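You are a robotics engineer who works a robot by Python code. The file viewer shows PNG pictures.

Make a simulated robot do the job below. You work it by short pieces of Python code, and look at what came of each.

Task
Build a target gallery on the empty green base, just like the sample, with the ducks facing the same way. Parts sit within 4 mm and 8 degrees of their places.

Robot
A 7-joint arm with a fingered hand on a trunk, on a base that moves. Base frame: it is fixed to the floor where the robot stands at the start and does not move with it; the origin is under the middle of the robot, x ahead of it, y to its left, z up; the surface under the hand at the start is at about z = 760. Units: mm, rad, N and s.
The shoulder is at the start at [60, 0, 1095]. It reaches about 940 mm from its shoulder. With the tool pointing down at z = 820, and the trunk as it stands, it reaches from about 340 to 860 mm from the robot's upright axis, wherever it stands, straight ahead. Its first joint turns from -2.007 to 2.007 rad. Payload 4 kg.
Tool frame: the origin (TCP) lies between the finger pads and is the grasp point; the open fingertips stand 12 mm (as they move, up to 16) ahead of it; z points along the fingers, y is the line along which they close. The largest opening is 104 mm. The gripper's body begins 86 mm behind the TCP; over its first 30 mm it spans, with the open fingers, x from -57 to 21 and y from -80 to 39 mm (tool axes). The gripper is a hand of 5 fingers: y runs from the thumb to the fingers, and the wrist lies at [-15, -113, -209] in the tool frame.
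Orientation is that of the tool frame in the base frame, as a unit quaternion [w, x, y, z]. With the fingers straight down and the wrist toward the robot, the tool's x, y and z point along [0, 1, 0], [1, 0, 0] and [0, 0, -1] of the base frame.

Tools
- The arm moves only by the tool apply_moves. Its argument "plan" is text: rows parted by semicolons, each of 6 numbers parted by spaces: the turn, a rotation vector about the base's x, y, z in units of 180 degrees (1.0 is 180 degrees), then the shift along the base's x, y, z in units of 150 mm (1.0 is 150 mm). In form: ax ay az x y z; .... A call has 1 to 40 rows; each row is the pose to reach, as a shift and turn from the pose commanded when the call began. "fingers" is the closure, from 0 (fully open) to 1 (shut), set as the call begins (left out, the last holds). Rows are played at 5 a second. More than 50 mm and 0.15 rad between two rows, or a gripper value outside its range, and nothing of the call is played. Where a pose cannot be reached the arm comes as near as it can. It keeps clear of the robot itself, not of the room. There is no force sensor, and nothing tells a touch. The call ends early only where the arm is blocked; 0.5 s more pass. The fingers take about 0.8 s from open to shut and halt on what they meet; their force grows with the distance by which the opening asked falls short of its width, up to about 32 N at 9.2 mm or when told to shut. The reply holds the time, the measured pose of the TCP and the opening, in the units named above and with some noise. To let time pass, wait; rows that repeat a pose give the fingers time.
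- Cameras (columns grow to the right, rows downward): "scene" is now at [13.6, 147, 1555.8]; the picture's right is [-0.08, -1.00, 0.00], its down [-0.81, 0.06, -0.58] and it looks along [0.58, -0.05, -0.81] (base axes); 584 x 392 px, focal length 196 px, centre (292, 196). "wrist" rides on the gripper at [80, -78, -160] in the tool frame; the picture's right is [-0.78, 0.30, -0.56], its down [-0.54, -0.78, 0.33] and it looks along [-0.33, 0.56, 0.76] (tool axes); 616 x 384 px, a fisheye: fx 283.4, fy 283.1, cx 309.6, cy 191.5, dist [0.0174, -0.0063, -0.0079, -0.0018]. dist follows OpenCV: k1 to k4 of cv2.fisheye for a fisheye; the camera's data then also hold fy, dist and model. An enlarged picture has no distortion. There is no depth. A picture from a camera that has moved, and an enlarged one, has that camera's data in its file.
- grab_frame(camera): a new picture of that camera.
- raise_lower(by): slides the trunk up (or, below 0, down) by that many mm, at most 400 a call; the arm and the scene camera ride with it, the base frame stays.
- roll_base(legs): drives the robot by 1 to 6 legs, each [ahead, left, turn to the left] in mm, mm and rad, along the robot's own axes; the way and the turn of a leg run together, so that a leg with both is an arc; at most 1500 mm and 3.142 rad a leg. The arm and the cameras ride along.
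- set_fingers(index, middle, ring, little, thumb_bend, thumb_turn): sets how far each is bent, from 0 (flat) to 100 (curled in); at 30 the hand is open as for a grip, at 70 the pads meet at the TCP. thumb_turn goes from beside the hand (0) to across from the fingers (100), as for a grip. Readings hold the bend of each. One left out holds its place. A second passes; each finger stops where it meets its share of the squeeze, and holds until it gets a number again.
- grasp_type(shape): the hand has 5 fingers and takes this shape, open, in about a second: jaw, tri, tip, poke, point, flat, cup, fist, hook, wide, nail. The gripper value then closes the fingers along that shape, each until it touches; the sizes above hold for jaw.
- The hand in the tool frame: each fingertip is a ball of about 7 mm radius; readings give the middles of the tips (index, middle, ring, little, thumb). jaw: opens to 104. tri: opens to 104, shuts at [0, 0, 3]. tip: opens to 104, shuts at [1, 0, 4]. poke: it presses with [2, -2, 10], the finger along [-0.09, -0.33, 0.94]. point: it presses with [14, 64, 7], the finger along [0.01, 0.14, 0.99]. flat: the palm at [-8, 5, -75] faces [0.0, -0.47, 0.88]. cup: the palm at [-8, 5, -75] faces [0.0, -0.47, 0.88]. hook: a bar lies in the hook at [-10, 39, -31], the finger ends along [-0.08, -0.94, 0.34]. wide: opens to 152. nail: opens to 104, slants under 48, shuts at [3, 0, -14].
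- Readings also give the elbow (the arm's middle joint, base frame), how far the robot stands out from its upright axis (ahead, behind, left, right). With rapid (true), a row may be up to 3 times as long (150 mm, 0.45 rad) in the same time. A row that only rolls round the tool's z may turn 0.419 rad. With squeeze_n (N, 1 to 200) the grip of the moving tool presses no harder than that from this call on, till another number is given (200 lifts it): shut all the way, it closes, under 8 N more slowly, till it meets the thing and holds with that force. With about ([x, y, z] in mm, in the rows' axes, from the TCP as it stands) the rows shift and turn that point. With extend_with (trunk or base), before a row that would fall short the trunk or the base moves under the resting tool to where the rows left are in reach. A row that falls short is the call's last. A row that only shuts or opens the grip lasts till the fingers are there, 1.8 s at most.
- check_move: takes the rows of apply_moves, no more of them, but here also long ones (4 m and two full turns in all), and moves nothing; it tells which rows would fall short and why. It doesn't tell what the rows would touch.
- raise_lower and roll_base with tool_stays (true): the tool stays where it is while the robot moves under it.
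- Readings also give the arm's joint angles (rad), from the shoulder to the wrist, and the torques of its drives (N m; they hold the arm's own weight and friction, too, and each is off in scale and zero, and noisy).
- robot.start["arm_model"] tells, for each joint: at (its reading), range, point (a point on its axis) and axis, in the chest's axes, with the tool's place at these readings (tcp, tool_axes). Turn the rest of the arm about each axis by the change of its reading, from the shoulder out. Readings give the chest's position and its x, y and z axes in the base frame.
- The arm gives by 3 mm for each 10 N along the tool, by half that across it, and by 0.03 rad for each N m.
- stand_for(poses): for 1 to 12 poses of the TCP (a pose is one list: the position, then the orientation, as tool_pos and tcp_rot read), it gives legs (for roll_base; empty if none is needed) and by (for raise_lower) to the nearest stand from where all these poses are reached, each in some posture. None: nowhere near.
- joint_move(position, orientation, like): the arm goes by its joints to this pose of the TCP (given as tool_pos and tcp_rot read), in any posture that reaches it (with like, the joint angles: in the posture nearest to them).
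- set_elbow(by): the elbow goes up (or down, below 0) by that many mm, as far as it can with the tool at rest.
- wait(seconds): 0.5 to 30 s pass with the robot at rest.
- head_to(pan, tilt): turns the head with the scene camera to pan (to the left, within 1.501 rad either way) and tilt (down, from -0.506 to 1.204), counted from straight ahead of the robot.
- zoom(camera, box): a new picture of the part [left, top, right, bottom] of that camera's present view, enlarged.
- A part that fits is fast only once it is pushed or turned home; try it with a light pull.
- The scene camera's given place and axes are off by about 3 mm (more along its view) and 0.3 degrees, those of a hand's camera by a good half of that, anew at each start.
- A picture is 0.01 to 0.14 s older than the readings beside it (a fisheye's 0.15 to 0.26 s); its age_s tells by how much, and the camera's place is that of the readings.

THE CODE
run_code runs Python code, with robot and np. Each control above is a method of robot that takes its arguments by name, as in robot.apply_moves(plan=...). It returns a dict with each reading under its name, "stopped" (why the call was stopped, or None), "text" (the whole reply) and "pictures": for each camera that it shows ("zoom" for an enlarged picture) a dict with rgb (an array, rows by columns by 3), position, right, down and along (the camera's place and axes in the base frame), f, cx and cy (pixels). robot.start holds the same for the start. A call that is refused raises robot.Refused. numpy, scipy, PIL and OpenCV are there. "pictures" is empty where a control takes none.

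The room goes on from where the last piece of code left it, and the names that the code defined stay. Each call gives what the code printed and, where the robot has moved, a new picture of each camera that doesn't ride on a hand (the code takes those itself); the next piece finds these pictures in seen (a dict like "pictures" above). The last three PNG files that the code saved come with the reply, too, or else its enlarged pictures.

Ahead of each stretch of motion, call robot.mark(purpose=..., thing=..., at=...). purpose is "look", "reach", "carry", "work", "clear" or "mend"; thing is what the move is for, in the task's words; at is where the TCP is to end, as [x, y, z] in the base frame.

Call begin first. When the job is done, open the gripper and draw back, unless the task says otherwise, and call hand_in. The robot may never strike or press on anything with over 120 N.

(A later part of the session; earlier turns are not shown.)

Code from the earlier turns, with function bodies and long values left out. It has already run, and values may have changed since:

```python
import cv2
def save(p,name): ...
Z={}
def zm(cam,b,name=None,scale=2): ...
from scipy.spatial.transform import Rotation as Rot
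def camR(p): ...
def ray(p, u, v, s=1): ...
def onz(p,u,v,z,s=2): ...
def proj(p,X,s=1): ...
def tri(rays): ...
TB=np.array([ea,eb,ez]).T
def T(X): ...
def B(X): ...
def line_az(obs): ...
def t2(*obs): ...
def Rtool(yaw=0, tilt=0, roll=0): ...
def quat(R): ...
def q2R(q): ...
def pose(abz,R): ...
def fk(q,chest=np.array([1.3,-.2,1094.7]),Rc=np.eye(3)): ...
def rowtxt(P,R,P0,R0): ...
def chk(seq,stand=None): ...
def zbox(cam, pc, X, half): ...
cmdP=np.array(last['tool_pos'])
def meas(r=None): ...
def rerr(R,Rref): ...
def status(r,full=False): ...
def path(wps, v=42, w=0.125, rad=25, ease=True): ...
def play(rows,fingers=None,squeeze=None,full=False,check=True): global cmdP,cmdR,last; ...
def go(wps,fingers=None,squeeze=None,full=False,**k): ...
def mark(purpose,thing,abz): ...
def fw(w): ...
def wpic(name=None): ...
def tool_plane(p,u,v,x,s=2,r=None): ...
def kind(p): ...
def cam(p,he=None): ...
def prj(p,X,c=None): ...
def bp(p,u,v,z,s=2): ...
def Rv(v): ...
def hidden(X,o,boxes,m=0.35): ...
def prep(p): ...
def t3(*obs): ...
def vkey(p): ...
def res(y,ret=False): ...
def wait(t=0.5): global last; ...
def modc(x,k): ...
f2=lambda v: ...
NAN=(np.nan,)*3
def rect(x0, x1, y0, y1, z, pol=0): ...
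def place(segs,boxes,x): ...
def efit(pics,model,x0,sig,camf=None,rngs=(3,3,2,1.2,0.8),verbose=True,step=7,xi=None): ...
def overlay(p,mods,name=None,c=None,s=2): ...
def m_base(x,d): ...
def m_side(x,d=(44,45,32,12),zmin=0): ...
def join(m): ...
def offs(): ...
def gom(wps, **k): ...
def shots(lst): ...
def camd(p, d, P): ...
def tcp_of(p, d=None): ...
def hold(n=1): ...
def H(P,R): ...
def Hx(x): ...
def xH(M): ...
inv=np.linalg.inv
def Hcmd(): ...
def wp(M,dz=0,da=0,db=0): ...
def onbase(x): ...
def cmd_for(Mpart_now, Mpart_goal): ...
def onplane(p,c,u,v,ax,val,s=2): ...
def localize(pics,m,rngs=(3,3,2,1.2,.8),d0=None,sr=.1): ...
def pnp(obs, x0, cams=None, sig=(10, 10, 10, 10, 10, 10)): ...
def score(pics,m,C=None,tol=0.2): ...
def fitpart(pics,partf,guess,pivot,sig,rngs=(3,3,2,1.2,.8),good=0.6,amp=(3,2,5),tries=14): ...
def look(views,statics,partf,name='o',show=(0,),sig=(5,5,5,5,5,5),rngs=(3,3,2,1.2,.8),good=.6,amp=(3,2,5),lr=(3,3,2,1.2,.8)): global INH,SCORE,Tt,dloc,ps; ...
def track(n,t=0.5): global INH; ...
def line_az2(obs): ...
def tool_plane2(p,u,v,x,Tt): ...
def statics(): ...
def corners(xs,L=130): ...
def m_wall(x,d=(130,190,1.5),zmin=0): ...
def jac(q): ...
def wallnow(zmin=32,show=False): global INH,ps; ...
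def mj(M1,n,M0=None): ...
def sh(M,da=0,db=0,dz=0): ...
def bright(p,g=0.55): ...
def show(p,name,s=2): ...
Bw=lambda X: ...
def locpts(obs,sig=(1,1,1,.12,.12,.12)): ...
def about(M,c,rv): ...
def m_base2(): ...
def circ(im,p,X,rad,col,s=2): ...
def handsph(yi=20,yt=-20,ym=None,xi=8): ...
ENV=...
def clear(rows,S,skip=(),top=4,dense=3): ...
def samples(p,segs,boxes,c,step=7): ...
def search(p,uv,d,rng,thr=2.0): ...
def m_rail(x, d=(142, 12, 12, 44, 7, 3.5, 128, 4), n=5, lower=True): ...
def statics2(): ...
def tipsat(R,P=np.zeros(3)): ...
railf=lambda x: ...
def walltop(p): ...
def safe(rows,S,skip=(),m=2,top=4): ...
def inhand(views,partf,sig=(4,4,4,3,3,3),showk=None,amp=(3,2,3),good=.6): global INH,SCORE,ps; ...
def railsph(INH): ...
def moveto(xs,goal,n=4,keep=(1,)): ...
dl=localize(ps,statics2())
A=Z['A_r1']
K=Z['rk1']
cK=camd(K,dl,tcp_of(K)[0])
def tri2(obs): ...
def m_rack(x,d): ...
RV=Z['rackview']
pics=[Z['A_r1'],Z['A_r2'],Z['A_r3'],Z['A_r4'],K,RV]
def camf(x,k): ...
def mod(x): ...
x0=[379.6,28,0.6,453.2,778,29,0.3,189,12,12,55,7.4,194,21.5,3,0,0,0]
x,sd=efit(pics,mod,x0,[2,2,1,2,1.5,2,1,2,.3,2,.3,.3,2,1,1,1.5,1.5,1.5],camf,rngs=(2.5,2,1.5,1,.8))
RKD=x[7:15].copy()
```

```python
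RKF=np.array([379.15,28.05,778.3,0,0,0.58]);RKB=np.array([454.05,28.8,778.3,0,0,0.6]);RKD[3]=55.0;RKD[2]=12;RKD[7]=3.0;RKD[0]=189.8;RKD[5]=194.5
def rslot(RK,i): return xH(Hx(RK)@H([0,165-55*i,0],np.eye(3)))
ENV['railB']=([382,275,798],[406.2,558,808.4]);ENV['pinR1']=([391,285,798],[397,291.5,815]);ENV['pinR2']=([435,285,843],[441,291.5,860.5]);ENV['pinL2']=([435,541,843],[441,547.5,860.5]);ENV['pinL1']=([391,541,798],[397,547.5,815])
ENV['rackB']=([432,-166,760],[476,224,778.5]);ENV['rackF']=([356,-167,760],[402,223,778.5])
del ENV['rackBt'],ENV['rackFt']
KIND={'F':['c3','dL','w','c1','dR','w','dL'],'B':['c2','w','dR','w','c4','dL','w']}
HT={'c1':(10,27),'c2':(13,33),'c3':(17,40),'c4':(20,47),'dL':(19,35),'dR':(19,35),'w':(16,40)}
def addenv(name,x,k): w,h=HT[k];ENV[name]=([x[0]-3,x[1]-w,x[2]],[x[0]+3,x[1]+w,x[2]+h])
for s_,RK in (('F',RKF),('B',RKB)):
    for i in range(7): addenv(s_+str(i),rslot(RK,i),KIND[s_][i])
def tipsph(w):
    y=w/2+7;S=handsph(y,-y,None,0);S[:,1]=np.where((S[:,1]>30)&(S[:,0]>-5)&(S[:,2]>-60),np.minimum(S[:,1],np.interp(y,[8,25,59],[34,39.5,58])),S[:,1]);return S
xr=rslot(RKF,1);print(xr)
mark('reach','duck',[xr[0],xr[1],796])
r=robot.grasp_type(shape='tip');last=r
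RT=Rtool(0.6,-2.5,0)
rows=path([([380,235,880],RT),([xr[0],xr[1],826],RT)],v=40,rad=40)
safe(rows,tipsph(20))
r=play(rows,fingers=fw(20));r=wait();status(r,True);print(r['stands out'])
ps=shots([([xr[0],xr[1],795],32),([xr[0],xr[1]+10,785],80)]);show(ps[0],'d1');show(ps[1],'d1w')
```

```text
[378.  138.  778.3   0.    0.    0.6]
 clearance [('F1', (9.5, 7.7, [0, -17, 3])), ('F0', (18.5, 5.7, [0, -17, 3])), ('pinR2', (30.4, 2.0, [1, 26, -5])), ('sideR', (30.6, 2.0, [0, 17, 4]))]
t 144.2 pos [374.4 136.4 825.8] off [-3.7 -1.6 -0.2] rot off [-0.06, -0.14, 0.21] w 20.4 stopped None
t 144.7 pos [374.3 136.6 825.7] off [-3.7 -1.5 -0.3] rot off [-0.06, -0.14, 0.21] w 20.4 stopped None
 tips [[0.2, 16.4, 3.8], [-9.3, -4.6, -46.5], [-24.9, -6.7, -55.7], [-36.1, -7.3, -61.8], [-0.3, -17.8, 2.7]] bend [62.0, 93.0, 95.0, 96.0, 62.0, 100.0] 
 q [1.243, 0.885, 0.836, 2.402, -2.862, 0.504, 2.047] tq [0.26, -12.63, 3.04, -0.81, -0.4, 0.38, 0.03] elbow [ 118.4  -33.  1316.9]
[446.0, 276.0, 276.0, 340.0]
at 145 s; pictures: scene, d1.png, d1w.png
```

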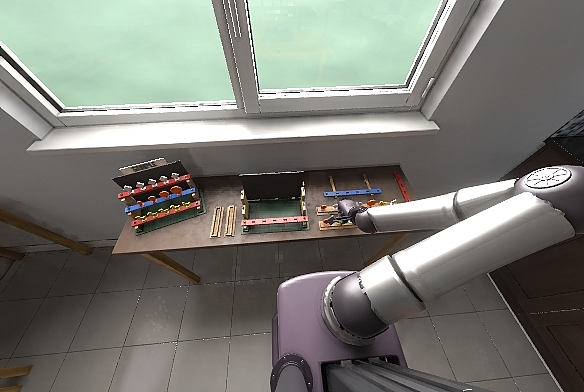

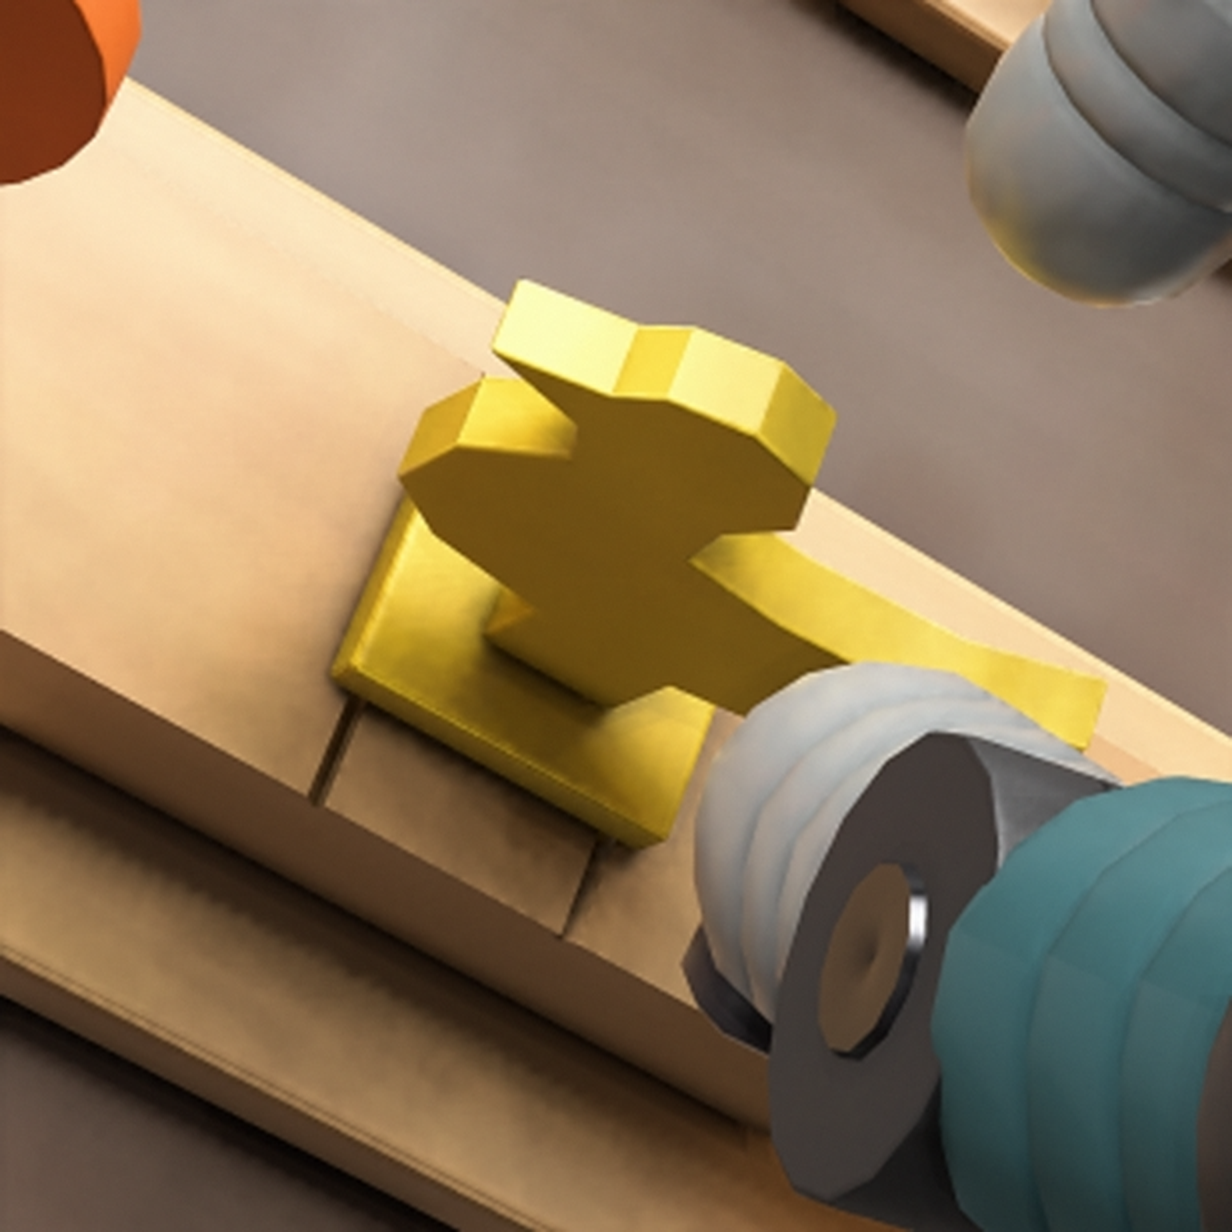

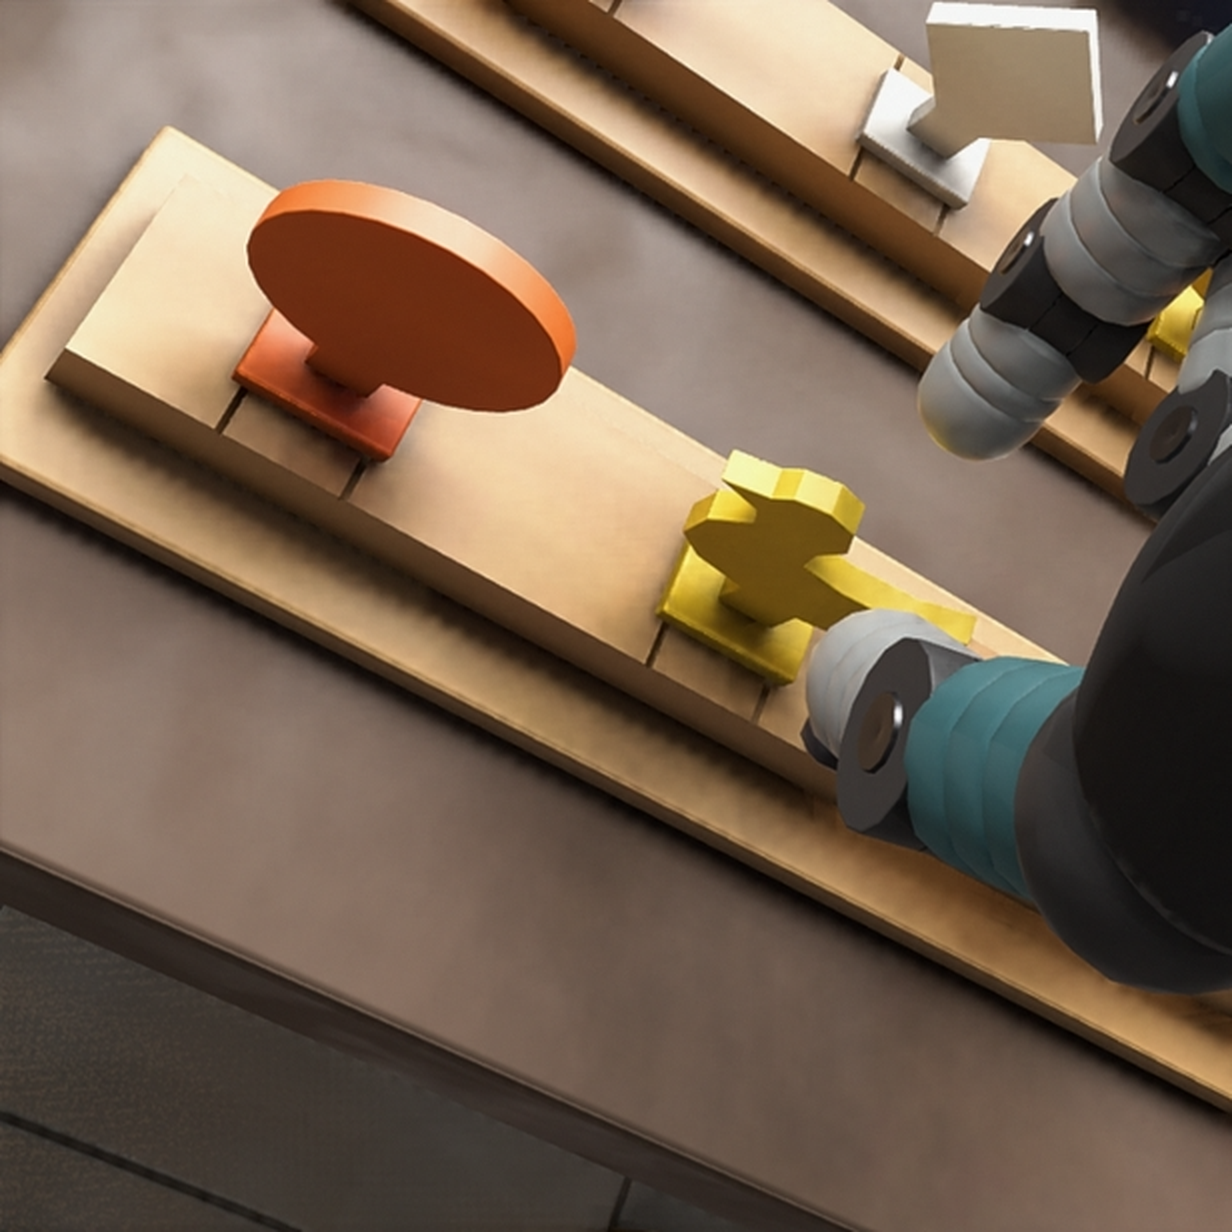

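```python
AM=robot.start['arm_model'];Q0=np.array(AM['at']);QR=np.array(AM['range']);AP=np.array(AM['point']);AX=np.array(AM['axis']);AX/=np.linalg.norm(AX,axis=1)[:,None]
def fk(q,r=None,allp=False):
    r=r or last
    M=H(r['chest position'],np.array(r['chest axes']).T);M=H([0,0,0],TB.T)@M;pts=[]
    for i in range(7):
        pts.append((M@np.r_[AP[i],1])[:3])
        Rr=Rot.from_rotvec(AX[i]*(q[i]-Q0[i])).as_matrix();M=M@H(AP[i]-Rr@AP[i],Rr)
    M=M@H(AM['tcp'],np.array(AM['tool_axes']).T)
    return (M,np.array(pts)) if allp else M
print(fk(last['joint angles'])[:3,3],meas()[0],T([1,2,3]),TB.T@[1,2,3])
from scipy.optimize import least_squares
def ik(P,R,q0,wq=0.02,qref=None):
    Rt=TB.T@R;qref=np.array(q0) if qref is None else qref
    def f(q):
        M=fk(q);return np.r_[(M[:3,3]-P)/10,Rot.from_matrix(M[:3,:3]@Rt.T).as_rotvec()*20,wq*(q-qref)]
    s=least_squares(f,np.clip(q0,QR[:,0]+.01,QR[:,1]-.01),bounds=(QR[:,0],QR[:,1]));return s.x,np.linalg.norm(f(s.x)[:6])
for nm,P_ in [('F1',[378,138,796]),('F6',[381,-137,796]),('B5',[455,-81,796]),('railB L',[394,506,826]),('railB R',[394,326,826]),('top',[482,416,925])]:
    print(nm)
    for yaw,q0 in [(0,[0,.6,0,2.2,0,-.5,0]),(180,[0,.8,0,1.7,0,-1.3,2.8]),(180,[0,.8,0,1.7,0,-1.3,-2.8]),(180,[0,.8,0,1.7,2.6,1.3,0]),(180,[0,.8,0,1.7,-2.6,1.3,0])]:
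        q,e=ik(np.array(P_,float),Rtool(yaw,-2.5,0),q0);print('  ',yaw,np.round(q,2).tolist(),round(e,2),'elbow',np.round(fk(q,allp=True)[1][3]))
```

```text
[372.5 135.8 825.7] [374.3 136.6 825.7] [0.3 2.2 3. ] [0.3 2.2 3. ]
F1
   0 [0.38, 0.75, -0.04, 2.36, -0.45, -0.68, 0.06] 0.0 elbow [ 252.  136. 1350.]
   180 [0.06, 0.97, -0.13, 1.61, 0.0, 1.25, 2.97] 0.0 elbow [ 317.  209. 1293.]
   180 [0.42, 1.0, 0.36, 1.61, -0.38, 1.31, -3.0] 0.0 elbow [ 300.  106. 1283.]
   180 [-0.63, 1.58, -1.31, 1.61, 1.03, 1.72, 2.2] 0.0 elbow [ 310.  433. 1091.]
   180 [0.91, 1.48, 1.2, 1.61, -1.07, 1.76, -2.51] 0.0 elbow [ 245.  -50. 1127.]
F6
   0 [0.6, 1.01, -0.56, 1.74, -1.4, -0.94, 0.83] 0.0 elbow [ 275.   57. 1280.]
   180 [0.47, 1.2, -0.31, 1.11, -0.12, 1.41, 2.53] 0.0 elbow [ 320.   77. 1222.]
   180 [1.22, 1.61, 1.35, 1.24, -1.56, 2.01, -3.0] 3.15 elbow [ 151. -104. 1079.]
   180 [0.07, 1.69, -1.47, 1.11, 1.0, 1.69, 1.96] 0.0 elbow [ 376.  200. 1052.]
   180 [0.27, 1.31, -0.74, 1.11, -2.86, -1.43, -0.84] 0.0 elbow [ 356.  136. 1185.]
B5
   0 [0.48, 0.97, -0.43, 1.74, -1.34, -0.75, 0.9] 0.0 elbow [ 286.   91. 1292.]
   180 [0.38, 1.27, -0.24, 0.92, -0.09, 1.57, 2.65] 0.0 elbow [ 340.  100. 1197.]
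   180 [0.99, 1.62, 1.35, 1.05, -1.49, 2.01, -3.0] 2.31 elbow [ 221.  -68. 1078.]
   180 [0.03, 1.67, -1.44, 0.92, 1.01, 1.81, 2.17] 0.0 elbow [ 377.  215. 1058.]
   180 [0.21, 1.35, -0.66, 0.92, -2.86, -1.59, -0.68] 0.0 elbow [ 364.  153. 1170.]
railB L
   0 [-0.54, 0.76, 0.34, 2.04, 1.28, -0.7, -0.68] 0.0 elbow [ 236.  348. 1348.]
   180 [-1.15, 1.52, -1.31, 1.27, 1.38, 2.01, 3.0] 1.14 elbow [ 171.  543. 1113.]
   180 [-0.38, 1.1, 0.29, 1.22, 0.11, 1.44, -2.59] 0.0 elbow [ 318.  339. 1254.]
   180 [-0.14, 1.22, 0.74, 1.22, 2.86, -1.46, 0.8] 0.0 elbow [ 354.  272. 1215.]
   180 [0.07, 1.64, 1.47, 1.22, -0.97, 1.74, -1.96] 0.0 elbow [ 378.  202. 1070.]
railB R
   0 [-0.35, 0.63, -0.01, 2.36, 0.41, -0.55, -0.08] 0.0 elbow [ 224.  296. 1376.]
   180 [-0.59, 1.01, -0.52, 1.53, 0.52, 1.46, 3.0] 0.0 elbow [ 276.  389. 1280.]
   180 [-0.11, 0.94, 0.18, 1.53, 0.03, 1.35, -2.89] 0.0 elbow [ 311.  256. 1300.]
   180 [-0.95, 1.42, -1.22, 1.53, 1.06, 1.84, 2.63] 0.0 elbow [ 230.  506. 1146.]
   180 [0.53, 1.58, 1.39, 1.53, -0.99, 1.77, -2.13] 0.0 elbow [ 333.   50. 1093.]
top
   0 [-0.1, 0.52, 0.46, 2.01, 1.54, -0.49, -1.27] 0.0 elbow [ 202.  242. 1398.]
   180 [-0.81, 1.24, -1.09, 1.06, 0.96, 2.01, 3.0] 0.81 elbow [ 257.  464. 1209.]
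   180 [-0.24, 1.02, 0.22, 1.01, 0.08, 1.76, -2.73] 0.0 elbow [ 319.  295. 1278.]
   180 [-0.01, 1.12, 0.73, 1.01, 2.86, -1.79, 0.63] 0.0 elbow [ 344.  229. 1247.]
   180 [0.16, 1.47, 1.51, 1.01, -0.9, 2.01, -2.17] 0.0 elbow [ 373.  168. 1128.]
at 145 s; pictures: none, as the robot has not moved
```

```python
def racks(): return join([m_rack(RKF,RKD),m_rack(RKB,RKD)])
d1,d1w=Z['d1'],Z['d1w']
dl1=localize([d1w,d1],racks());P,R=tcp_of(d1);c1=camd(d1,dl1,P);c1w=camd(d1w,dl1,P)
overlay(d1w,[racks()],'o0',c1w)
# duck front face: triangulate a few with rk1 / A_r1
for n,o in [('beakF',[(d1,c1,(493,349)),(K,cK,(612,518)),(A,cam(A),(637,926))]),('beakB',[(d1,c1,(522,280)),(K,cK,(614,479)),(A,cam(A),(661,910))]),('tailF',[(d1,c1,(1086,750)),(K,cK,(808,628)),(A,cam(A),(822,1098))]),('tailB',[(d1,c1,(1107,683)),(K,cK,(812,590)),(A,cam(A),(844,1080))]),('footFR',[(d1,c1,(664,838)),(K,cK,(585,630))])]:
    print(n,tri2(o))
Md=Hx(rslot(RKF,1))
def onpl(p,c,uv,M,xoff):
    R,o=c;d=R@np.array([(uv[0]/2-p['cx'])/p['f'],(uv[1]/2-p['cy'])/p['f'],1]);Mi=inv(M);o=(Mi@np.r_[o,1])[:3];d=Mi[:3,:3]@d;return o+d*(xoff-o[0])/d[0]
pk=[(484,634),(606,708),(668,686),(745,716),(1086,750),(848,664),(780,626),(690,559),(725,537),(795,529),(809,488),(757,435),(667,400),(615,394),(493,349),(577,423),(570,456),(458,446),(398,474),(433,535),(534,607)]
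print(np.round([onpl(d1,c1,uv,Md,-1.8)[1:] for uv in pk],1).tolist())
print('back',np.round([onpl(d1,c1,uv,Md,1.8)[1:] for uv in [(522,280),(639,325),(694,327),(783,362),(836,414),(483,377),(425,409),(1107,683),(965,640),(870,592)]],1).tolist())
```

```text
fit n,med mm: [(602, 0.18), (223, 0.16)]
 loc corr [0.27, 1.03, -0.83, -0.0, 0.11, -0.07] true tcp [375.2 137.4 825.7] true-cmd [-2.9 -0.6 -0.3] rot [-0.11, 0.17, 0.12]
beakF (array([376.2, 156.5, 807.9]), np.float64(0.04595444312029939))
beakB (array([379.7, 156.7, 807.9]), np.float64(0.2195327588042076))
tailF (array([376.6, 119.9, 803.5]), np.float64(0.16957891704057038))
tailB (array([380.1, 120.2, 803.9]), np.float64(0.390487946647168))
footFR (array([372.1, 128.5, 780.7]), np.float64(0.2527939492940031))
[[3.7, 2.8], [-4.0, 2.3], [-4.2, 8.2], [-8.0, 9.7], [-18.0, 25.4], [-7.2, 20.5], [-3.3, 20.3], [2.8, 21.6], [3.2, 25.4], [1.9, 29.7], [3.8, 33.8], [7.8, 35.6], [11.8, 34.0], [13.3, 32.0], [18.6, 29.7], [12.8, 27.7], [11.3, 24.5], [14.7, 19.6], [14.8, 13.8], [10.6, 9.9], [4.0, 8.5]]
back [[18.5, 29.7], [13.4, 31.8], [11.9, 34.3], [8.0, 35.8], [4.0, 34.2], [14.9, 19.6], [14.8, 13.6], [-18.1, 25.3], [-12.1, 21.6], [-6.9, 20.8]]
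at 145 s; pictures: o0.png
```

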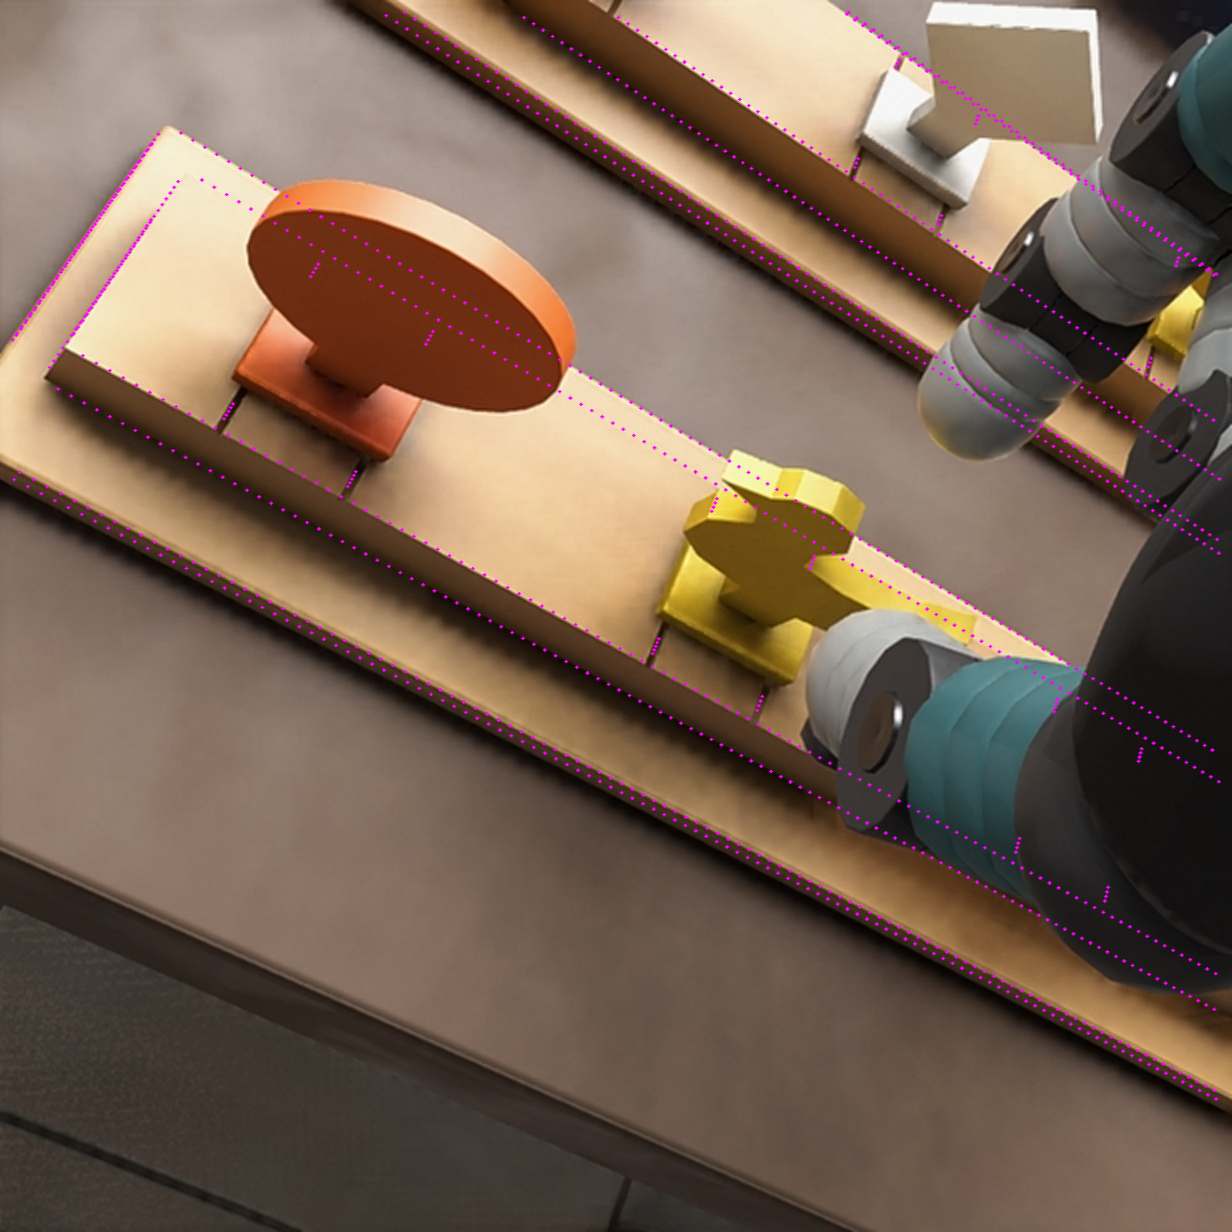

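```python
from matplotlib.path import Path as MPath
```

```text
Traceback (most recent call last):
  File "code104", line 1, in <module>
    from matplotlib.path import Path as MPath
ModuleNotFoundError: No module named 'matplotlib'
at 145 s; pictures: none, as the robot has not moved
```

```python
Mc=Hx(rslot(RKF,0))
print(np.round([onpl(d1w,c1w,uv,Mc,-1.8)[1:] for uv in [(248,250),(300,211),(400,228),(500,290),(558,370),(500,411),(420,397),(330,350),(265,295),(307,362),(367,396),(384,386)]],1).tolist())
Mw=Hx(rslot(RKB,1))
print(np.round([onpl(d1w,c1w,uv,Mw,-1.8)[1:] for uv in [(928,22),(1087,28),(1095,143),(975,139),(934,107),(908,127),(950,158)]],1).tolist())
print('foot',[np.round((inv(Md)@np.r_[onplane(d1,c1,*uv,2,780.5),1])[:3],1) for uv in [(336,668),(664,836)]],[np.round((inv(Mc)@np.r_[onplane(d1w,c1w,*uv,2,780.5),1])[:3],1) for uv in [(235,373),(390,455)]])
```

```text
[[15.8, 19.7], [14.5, 32.8], [6.5, 40.2], [-4.6, 40.0], [-15.0, 31.8], [-14.9, 16.8], [-8.0, 9.8], [2.6, 8.7], [11.6, 12.5], [3.4, 3.1], [-4.0, 3.1], [-4.4, 7.6]]
[[14.4, 23.7], [0.3, 40.5], [-14.8, 23.6], [-3.9, 9.6], [3.8, 10.1], [3.6, 3.2], [-4.2, 2.9]]
foot [array([-6.8,  9.9,  2.2]), array([-6.1, -9.4,  2.2])] [array([-6.5,  9.2,  2.2]), array([-6.1, -9.4,  2.2])]
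at 145 s; pictures: none, as the robot has not moved
```

```python
def inpoly(P2,poly):
    x,y=P2[...,0],P2[...,1];ins=np.zeros(x.shape,bool)
    for (x0,y0),(x1,y1) in zip(poly,np.roll(poly,-1,0)):
        if y0!=y1: ins^=((y0>y)!=(y1>y))&(x<(x1-x0)*(y-y0)/(y1-y0)+x0)
    return ins
FD=np.array([6.3,9.3,2.3,1.8,4.0])   # foot half x, half y, height, plate half thickness, stem half width
TABD=[6.0,8.0]
DUCK=np.array([(3.95,8.4),(10.6,9.9),(14.8,13.7),(14.8,19.6),(11.3,24.5),(12.8,27.7),(18.55,29.7),(13.35,31.9),(11.85,34.15),(7.9,35.7),(3.9,34.0),(1.9,29.7),(3.2,25.4),(2.8,21.6),(-3.3,20.3),(-7.1,20.6),(-12.1,21.6),(-18.05,25.35),(-15,15),(-8,9.7),(-4.05,8.3)])
GEO={'c1':[9,17.3],'c2':[12.7,21],'c3':[16.4,24.6],'c4':[20,28.3],'w':[14.6,23.6,16.8]}
def outline(k,g=None,fd=None):
    fd=FD if fd is None else fd;s=fd[4]
    if k[0]=='d': o=DUCK;good=np.ones(len(o)+2,bool);good[[18,19]]=DUCKOK
    elif k=='w':
        w,zc,h=GEO[k] if g is None else g;zz=zc-h*(1-s/w);o=np.array([(s,zz),(w,zc),(0,zc+h),(-w,zc),(-s,zz)]);good=np.ones(7,bool)
    else:
        r,zc=GEO[k] if g is None else g;a0=np.arcsin(s/r);t=np.linspace(a0,2*np.pi-a0,41);o=np.c_[r*np.sin(t),zc-r*np.cos(t)];good=np.ones(43,bool)
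    o=np.vstack([[(s,fd[2])],o,[(-s,fd[2])]]);good[-1]=False
    return o,good
DUCKOK=False
def tsegs(k,g=None,fd=None,nsub=None):
    fd=FD if fd is None else fd;o,good=outline(k,g,fd);t=fd[3];S=[];n=len(o)
    for i in range(n):
        p,q=o[i],o[(i+1)%n]
        if good[i]: S+=[((x,*p),(x,*q)) for x in (-t,t)]
        if k[0]!='c' and 1<=i<n-1 and good[i] and good[i-1]:
            u=p-o[i-1];v=q-p
            if abs(np.arctan2(u[0]*v[1]-u[1]*v[0],u@v))>.6: S.append(((-t,*p),(t,*p)))
    S+=[s[:2] for s in rect(-fd[0]+.12,fd[0]-.12,-fd[1]+.12,fd[1]-.12,fd[2]-.12)+rect(-fd[0]+.12,fd[0]-.12,-fd[1]+.12,fd[1]-.12,.12)]
    S=np.array(S,float)
    if nsub is None: nsub=np.maximum(1,np.round(np.linalg.norm(S[:,0]-S[:,1],axis=1)/1.6)).astype(int)
    out=[]
    for (p,q),m in zip(S,nsub):
        for j in range(m): out.append((p+(q-p)*j/m,p+(q-p)*(j+1)/m,NAN))
    return np.array(out,float),nsub
def tvis(k,segs,x,o):
    o=(inv(Hx(x))@np.r_[o,1])[:3];X=(segs[:,0]+segs[:,1])/2;d=o-X;d/=np.linalg.norm(d,axis=1)[:,None]
    s=np.r_[np.arange(.7,6,.4),np.arange(6,45,.8)];Y=X[:,None]+d[:,None]*s[None,:,None]
    hid=(np.abs(Y[...,0])<FD[3]-.02)&inpoly(Y[...,1:],outline(k)[0])
    hid|=(np.abs(Y[...,0])<FD[0]-.15)&(np.abs(Y[...,1])<FD[1]-.15)&(Y[...,2]>.15)&(Y[...,2]<FD[2]-.15)
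    return ~hid.any(1)
def tmodel(k,x0,o):
    sg,_=tsegs(k);sg=sg[tvis(k,sg,x0,o)];return lambda x:place(sg,[],x)
def rx(s_,i):
    x=rslot(RKF if s_=='F' else RKB,i)
    if KIND[s_][i]=='dR': x=xH(Hx(x)@H([0,0,0],Rv([0,0,180])))
    return x
VW=[(Z['A_r1'],None),(Z['A_r2'],None),(Z['A_r3'],None),(Z['A_r4'],None),(K,cK),(d1w,c1w),(d1,c1),(RV,camd(RV,np.array([.32,.59,.73,0,0,0]),np.zeros(3)))]
VW=[(p,c or cam(p)) for p,c in VW]
def fitgeo(s_,i,use,freefd=False):
    k=KIND[s_][i];x0=rx(s_,i);g0=GEO.get(k,[]);sg,ns=tsegs(k);vs=[VW[j] for j in use];vis=[tvis(k,sg,x0,c[1]) for p,c in vs]
    def mod(x):
        s,_=tsegs(k,x[11:] if len(g0) else None,x[6:11],ns);X=xH(Hx(x0)@Hx(x[:6]));return [place(s[v],[],X) for v in vis]
    xx=np.r_[np.zeros(6),FD,g0];sig=np.r_[.7,.7,.3,1,1,1,np.full(5,.3 if freefd else 0),np.full(len(g0),1.5)]
    x,sd=efit([p for p,c in vs],mod,xx,sig,lambda x,j:vs[j][1],rngs=(2,1.5,1,.7,.5));print(s_,i,k,f2(x));return x,mod(x),vs
x,m,vs=fitgeo('F',1,[0,1,4,6,7],True);overlay(d1,[m[3]],'o0',c1)
x,m,vs=fitgeo('F',0,[0,4,5,7],True);m0=m[2]
x,m,vs=fitgeo('B',1,[1,5],False);overlay(d1w,[m0,m[1]],'o1',c1w)
x,m,vs=fitgeo('F',2,[1,4],False)
x,m,vs=fitgeo('F',3,[1,2,4],False)
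x,m,vs=fitgeo('B',0,[0,7],False)
x,m,vs=fitgeo('B',4,[2],False);overlay(Z['A_r3'],[m[0]],'o2')
```

```text
fit n,med mm: [(161, 0.06), (161, 0.05), (151, 0.3), (253, 0.06), (134, 0.19)]
F 1 dL [0.04, -0.14, -0.13, -0.16, 0.12, -0.04, 6.59, 9.53, 2.59, 1.9, 3.96]
 fit n,med mm: [(120, 0.1), (95, 0.22), (106, 0.04), (112, 0.21)]
F 0 c3 [-0.26, -0.11, -0.19, 0.13, 0.53, -0.09, 6.29, 9.67, 2.45, 1.87, 3.99, 16.79, 25.0]
 fit n,med mm: [(123, 0.11), (133, 0.09)]
B 1 w [-0.1, -0.42, -0.24, -0.12, 0.43, 0.3, 6.3, 9.3, 2.3, 1.8, 4.0, 14.94, 23.36, 17.13]
 fit n,med mm: [(122, 0.07), (148, 0.08)]
F 2 w [0.31, -0.46, -0.11, -0.78, -0.38, -0.14, 6.3, 9.3, 2.3, 1.8, 4.0, 14.83, 23.66, 17.39]
 fit n,med mm: [(120, 0.11), (122, 0.07), (77, 0.08)]
F 3 c1 [0.25, -0.17, 0.03, -0.88, -0.84, -0.01, 6.3, 9.3, 2.3, 1.8, 4.0, 9.78, 18.11]
 fit n,med mm: [(115, 0.09), (105, 0.07)]
B 0 c2 [-0.12, -0.47, 0.07, 0.22, -0.03, 0.08, 6.3, 9.3, 2.3, 1.8, 4.0, 12.86, 21.37]
 fit n,med mm: [(164, 0.04)]
B 4 c4 [-0.31, 0.24, -0.01, 0.43, 0.15, -0.05, 6.3, 9.3, 2.3, 1.8, 4.0, 20.81, 29.21]
at 145 s; pictures: o0.png, o1.png, o2.png
```

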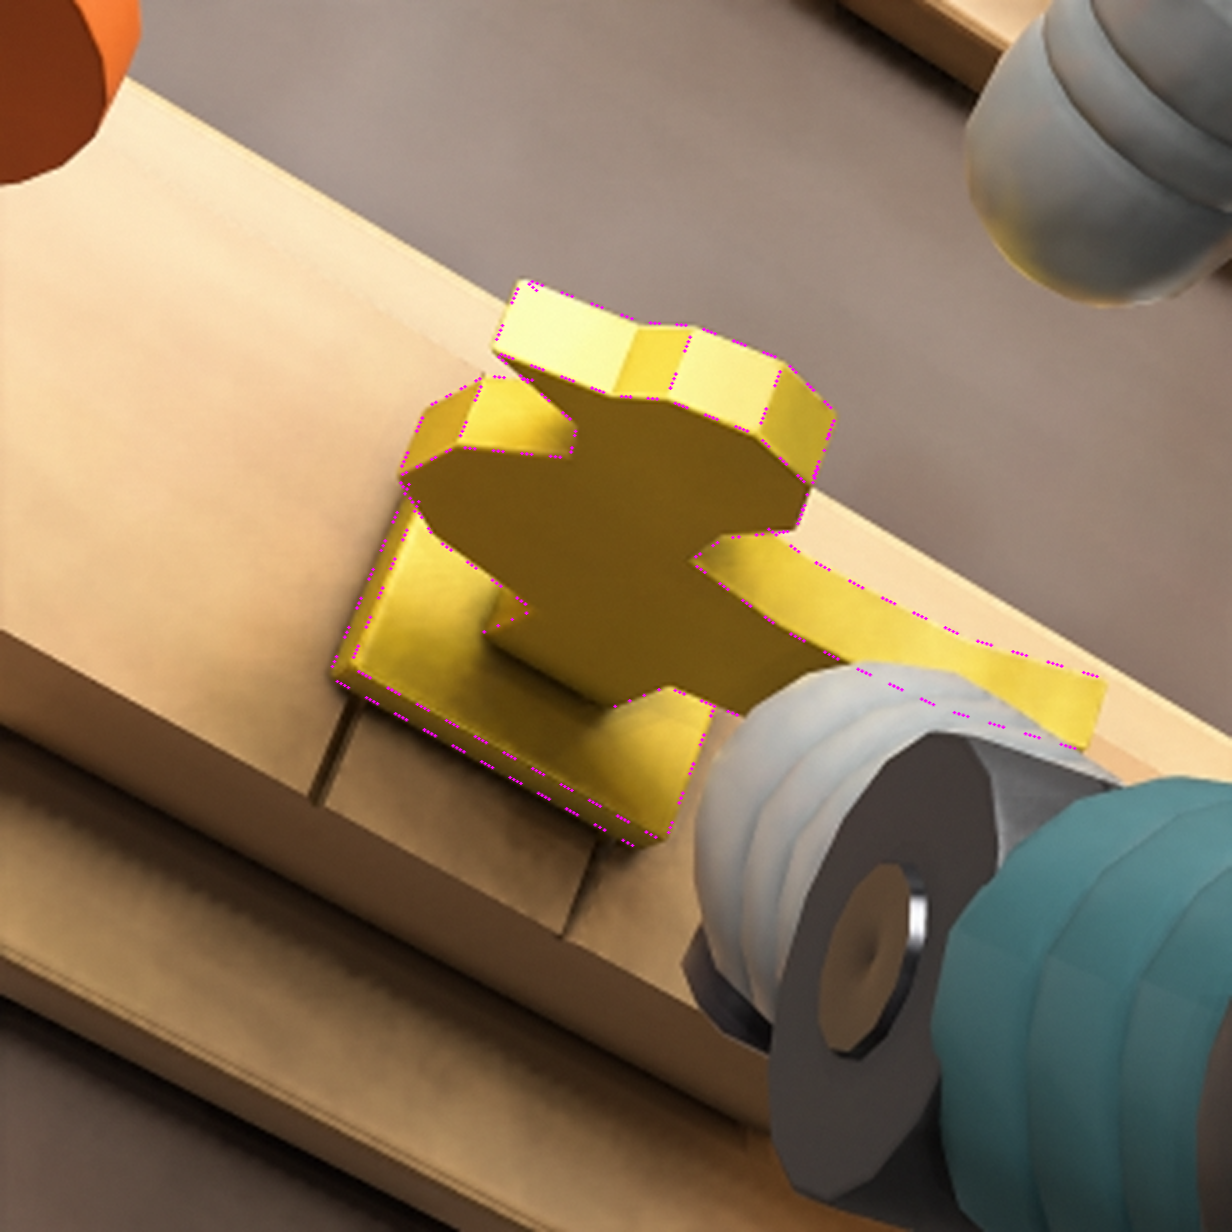

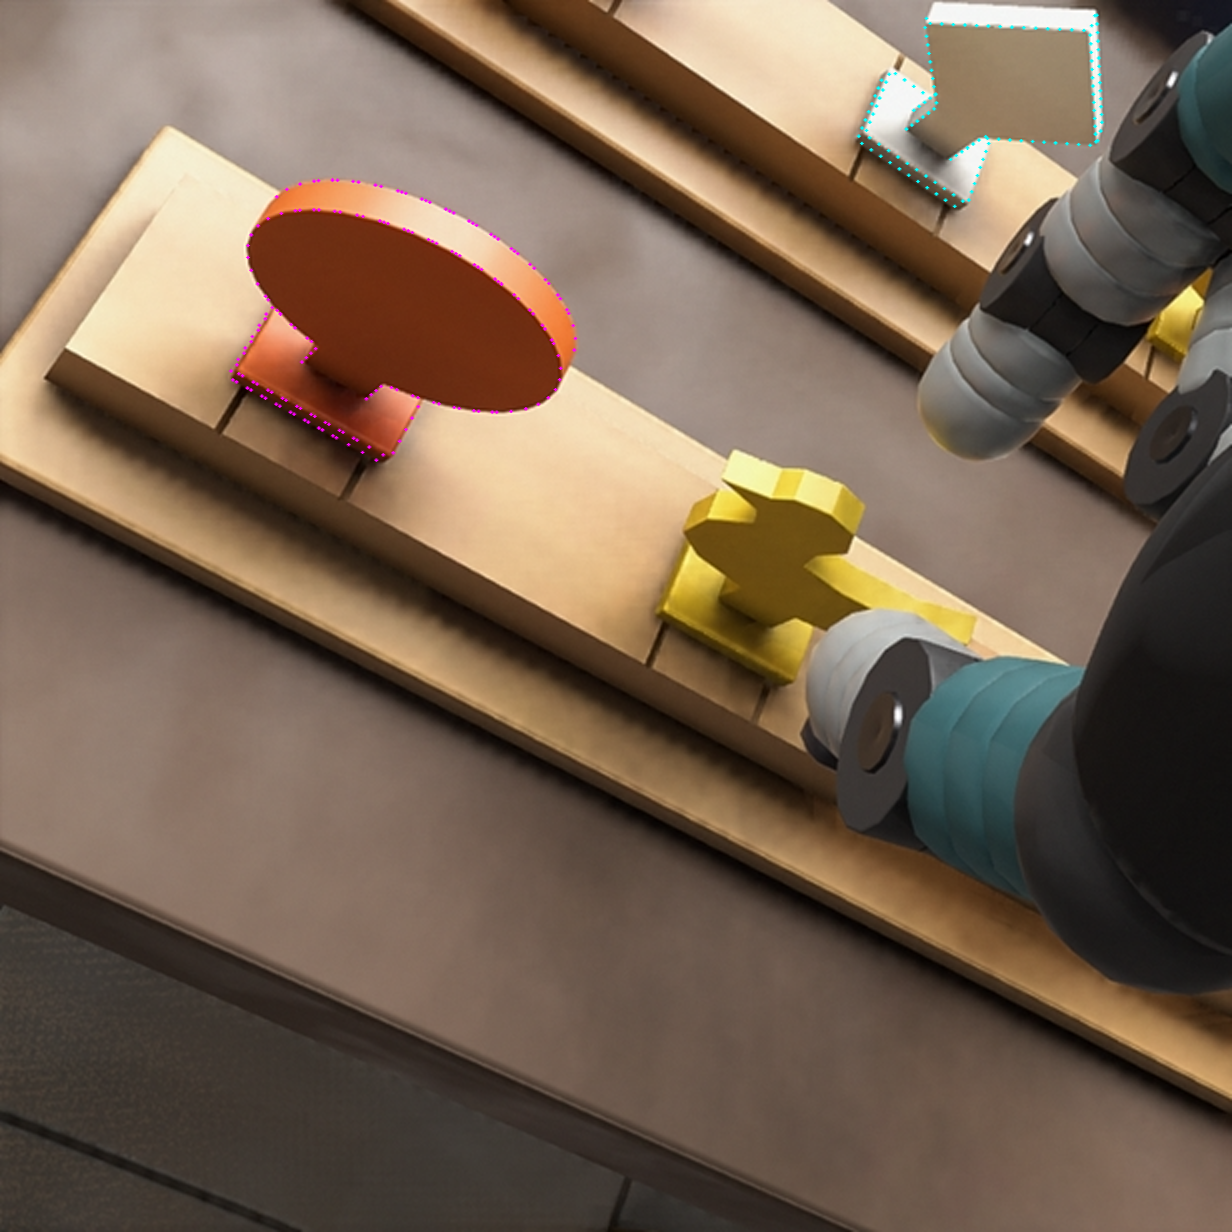

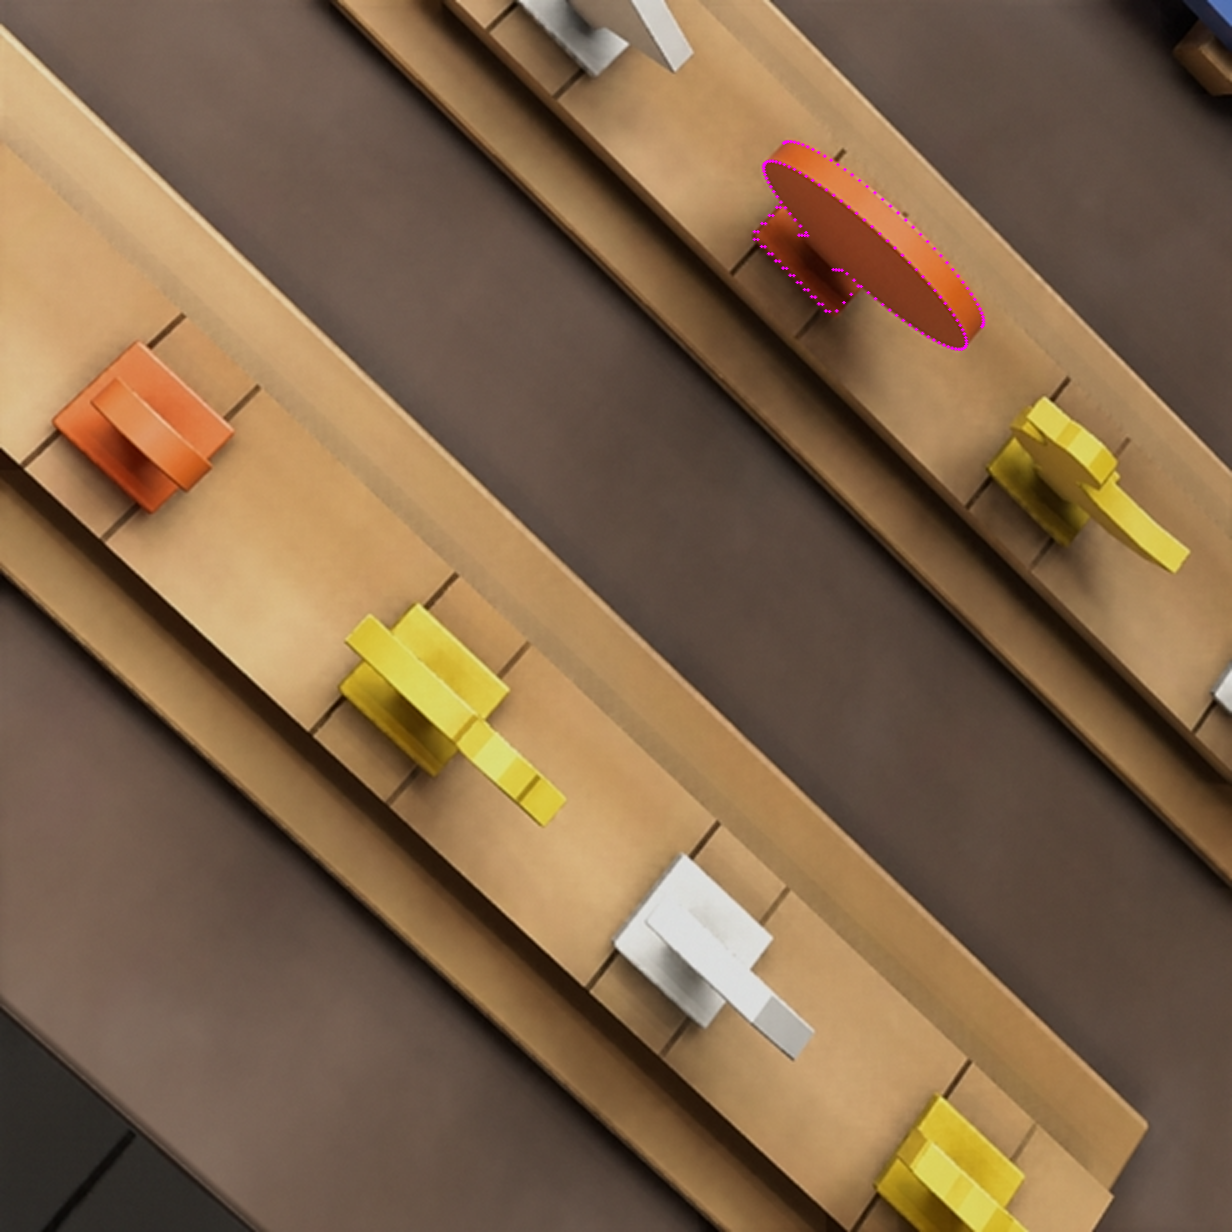

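```python
FD=np.array([6.45,9.55,2.5,1.88,4.0]);GEO={'c1':[9.7,18.0],'c2':[12.9,21.3],'c3':[16.8,25.0],'c4':[20.8,29.2],'w':[14.9,23.45,17.2]}
RKD[2]=10.2;RKD[7]=4.5
HT={'c1':(10,28),'c2':(13,35),'c3':(17,42),'c4':(21,50.5),'dL':(19,36),'dR':(19,36),'w':(15,41)}
for s_,RK in (('F',RKF),('B',RKB)):
    for i in range(7): addenv(s_+str(i),rslot(RK,i),KIND[s_][i])
def fingermask(p):
    P,R=tcp_of(p);ft=np.array(last['fingertips']);c=cam(p);m=np.zeros(p['rgb'].shape[:2],np.uint8);t=ft[4];ix=ft[0]
    sp=[(t,8.3),(t+[0,-1,-6],9),(t+[0,-3,-12],10),(t+[0,-7,-20],11.5),(t+[0,-11,-30],12),(np.array([0,-30,-50]),19),(np.array([-3,-28,-75]),24)]
    for X,r_ in sp:
        Xw=P+R@X;uv=prj(p,Xw,c)[0];rr=r_*p['f']/((Xw-c[1])@c[0])[2];cv2.circle(m,(int(uv[0]),int(uv[1])),int(rr),1,-1)
    p['mask']=m>0
def fittgt(k,guess,sig=(2,2,2,3,3,3),half=30,name=None,good=.5,amp=(3,3,3)):
    p=shots([((Hx(guess)@[0,0,14,1])[:3],half)])[0];fingermask(p);o=cam(p)[1]
    x,sd,s=fitpart([p],tmodel(k,guess,o),guess,(Hx(guess)@[0,0,15,1])[:3],sig,rngs=(2.5,2,1.5,1,.6),good=good,amp=amp,tries=8)
    mf=tmodel(k,x,o);x,sd=efit([p],mf,guess,sig,rngs=(.8,.5,.4),xi=x,verbose=False)
    if name: overlay(p,[mf(x)],name)
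    return x,sd,p
def tipsin(x,p):
    P,R=tcp_of(p);ft=np.array(last['fingertips'])[[0,4]]@R.T+P;return (ft-x[:3])@Rv(x[3:])
GP={'d':[0,1,15],'w':[0,0,24],'c1':[0,0,18],'c2':[0,0,21],'c3':[0,0,25],'c4':[0,0,29]}
gp=lambda k:np.array(GP['d' if k[0]=='d' else k],float)
GC=np.array([0,-0.5,3.5])
k='dL';x,sd,p=fittgt(k,rx('F',1),sig=(2,2,2,.7,.7,.7));P,R=tcp_of(p);print(f2(x),P)
dv=(Hx(x)@np.r_[gp(k),1])[:3]-(P+R@GC);print(dv)
P0=T(cmdP)
rows=path([(P0+[dv[0],dv[1],-10],RT),(P0+dv,RT)],v=13,rad=5)
r=play(rows);r=wait();status(r,True)
x,sd,p=fittgt(k,rx('F',1),sig=(2,2,2,.7,.7,.7),name='o0');print(f2(x),tipsin(x,p))
```

```text
part score 0.94 try 0
[377.67, 136.98, 779.42, -0.26, 0.01, 0.65] [374.9 136.4 826.5]
[  3.1   1.7 -28.5]
t 146.3 pos [379.4 139.9 797. ] off [-1.7  0.1 -0.5] rot off [-0.09, 0.02, 0.15] w 20.4 stopped None
t 146.8 pos [379.4 139.4 796.7] off [-1.7 -0.3 -0.8] rot off [-0.03, 0.12, 0.31] w 20.4 stopped None
 tips [[0.2, 16.4, 3.8], [-9.3, -4.6, -46.5], [-24.9, -6.7, -55.7], [-36.1, -7.3, -61.8], [-0.3, -17.8, 2.7]] bend [62.0, 93.0, 95.0, 96.0, 62.0, 100.0] 
 q [1.279, 1.086, 0.862, 2.361, -2.815, 0.609, 1.859] tq [0.03, -13.75, 4.04, 0.38, -0.49, 0.23, 0.05] elbow [ 120.   -69.8 1257.7]
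 part score 0.91 try 0
[376.55, 138.81, 778.29, -0.34, -0.27, 0.9] [[ 18.9   1.1  14.7]
 [-15.3   0.6  14.4]]
at 147 s; pictures: scene, o0.png
```

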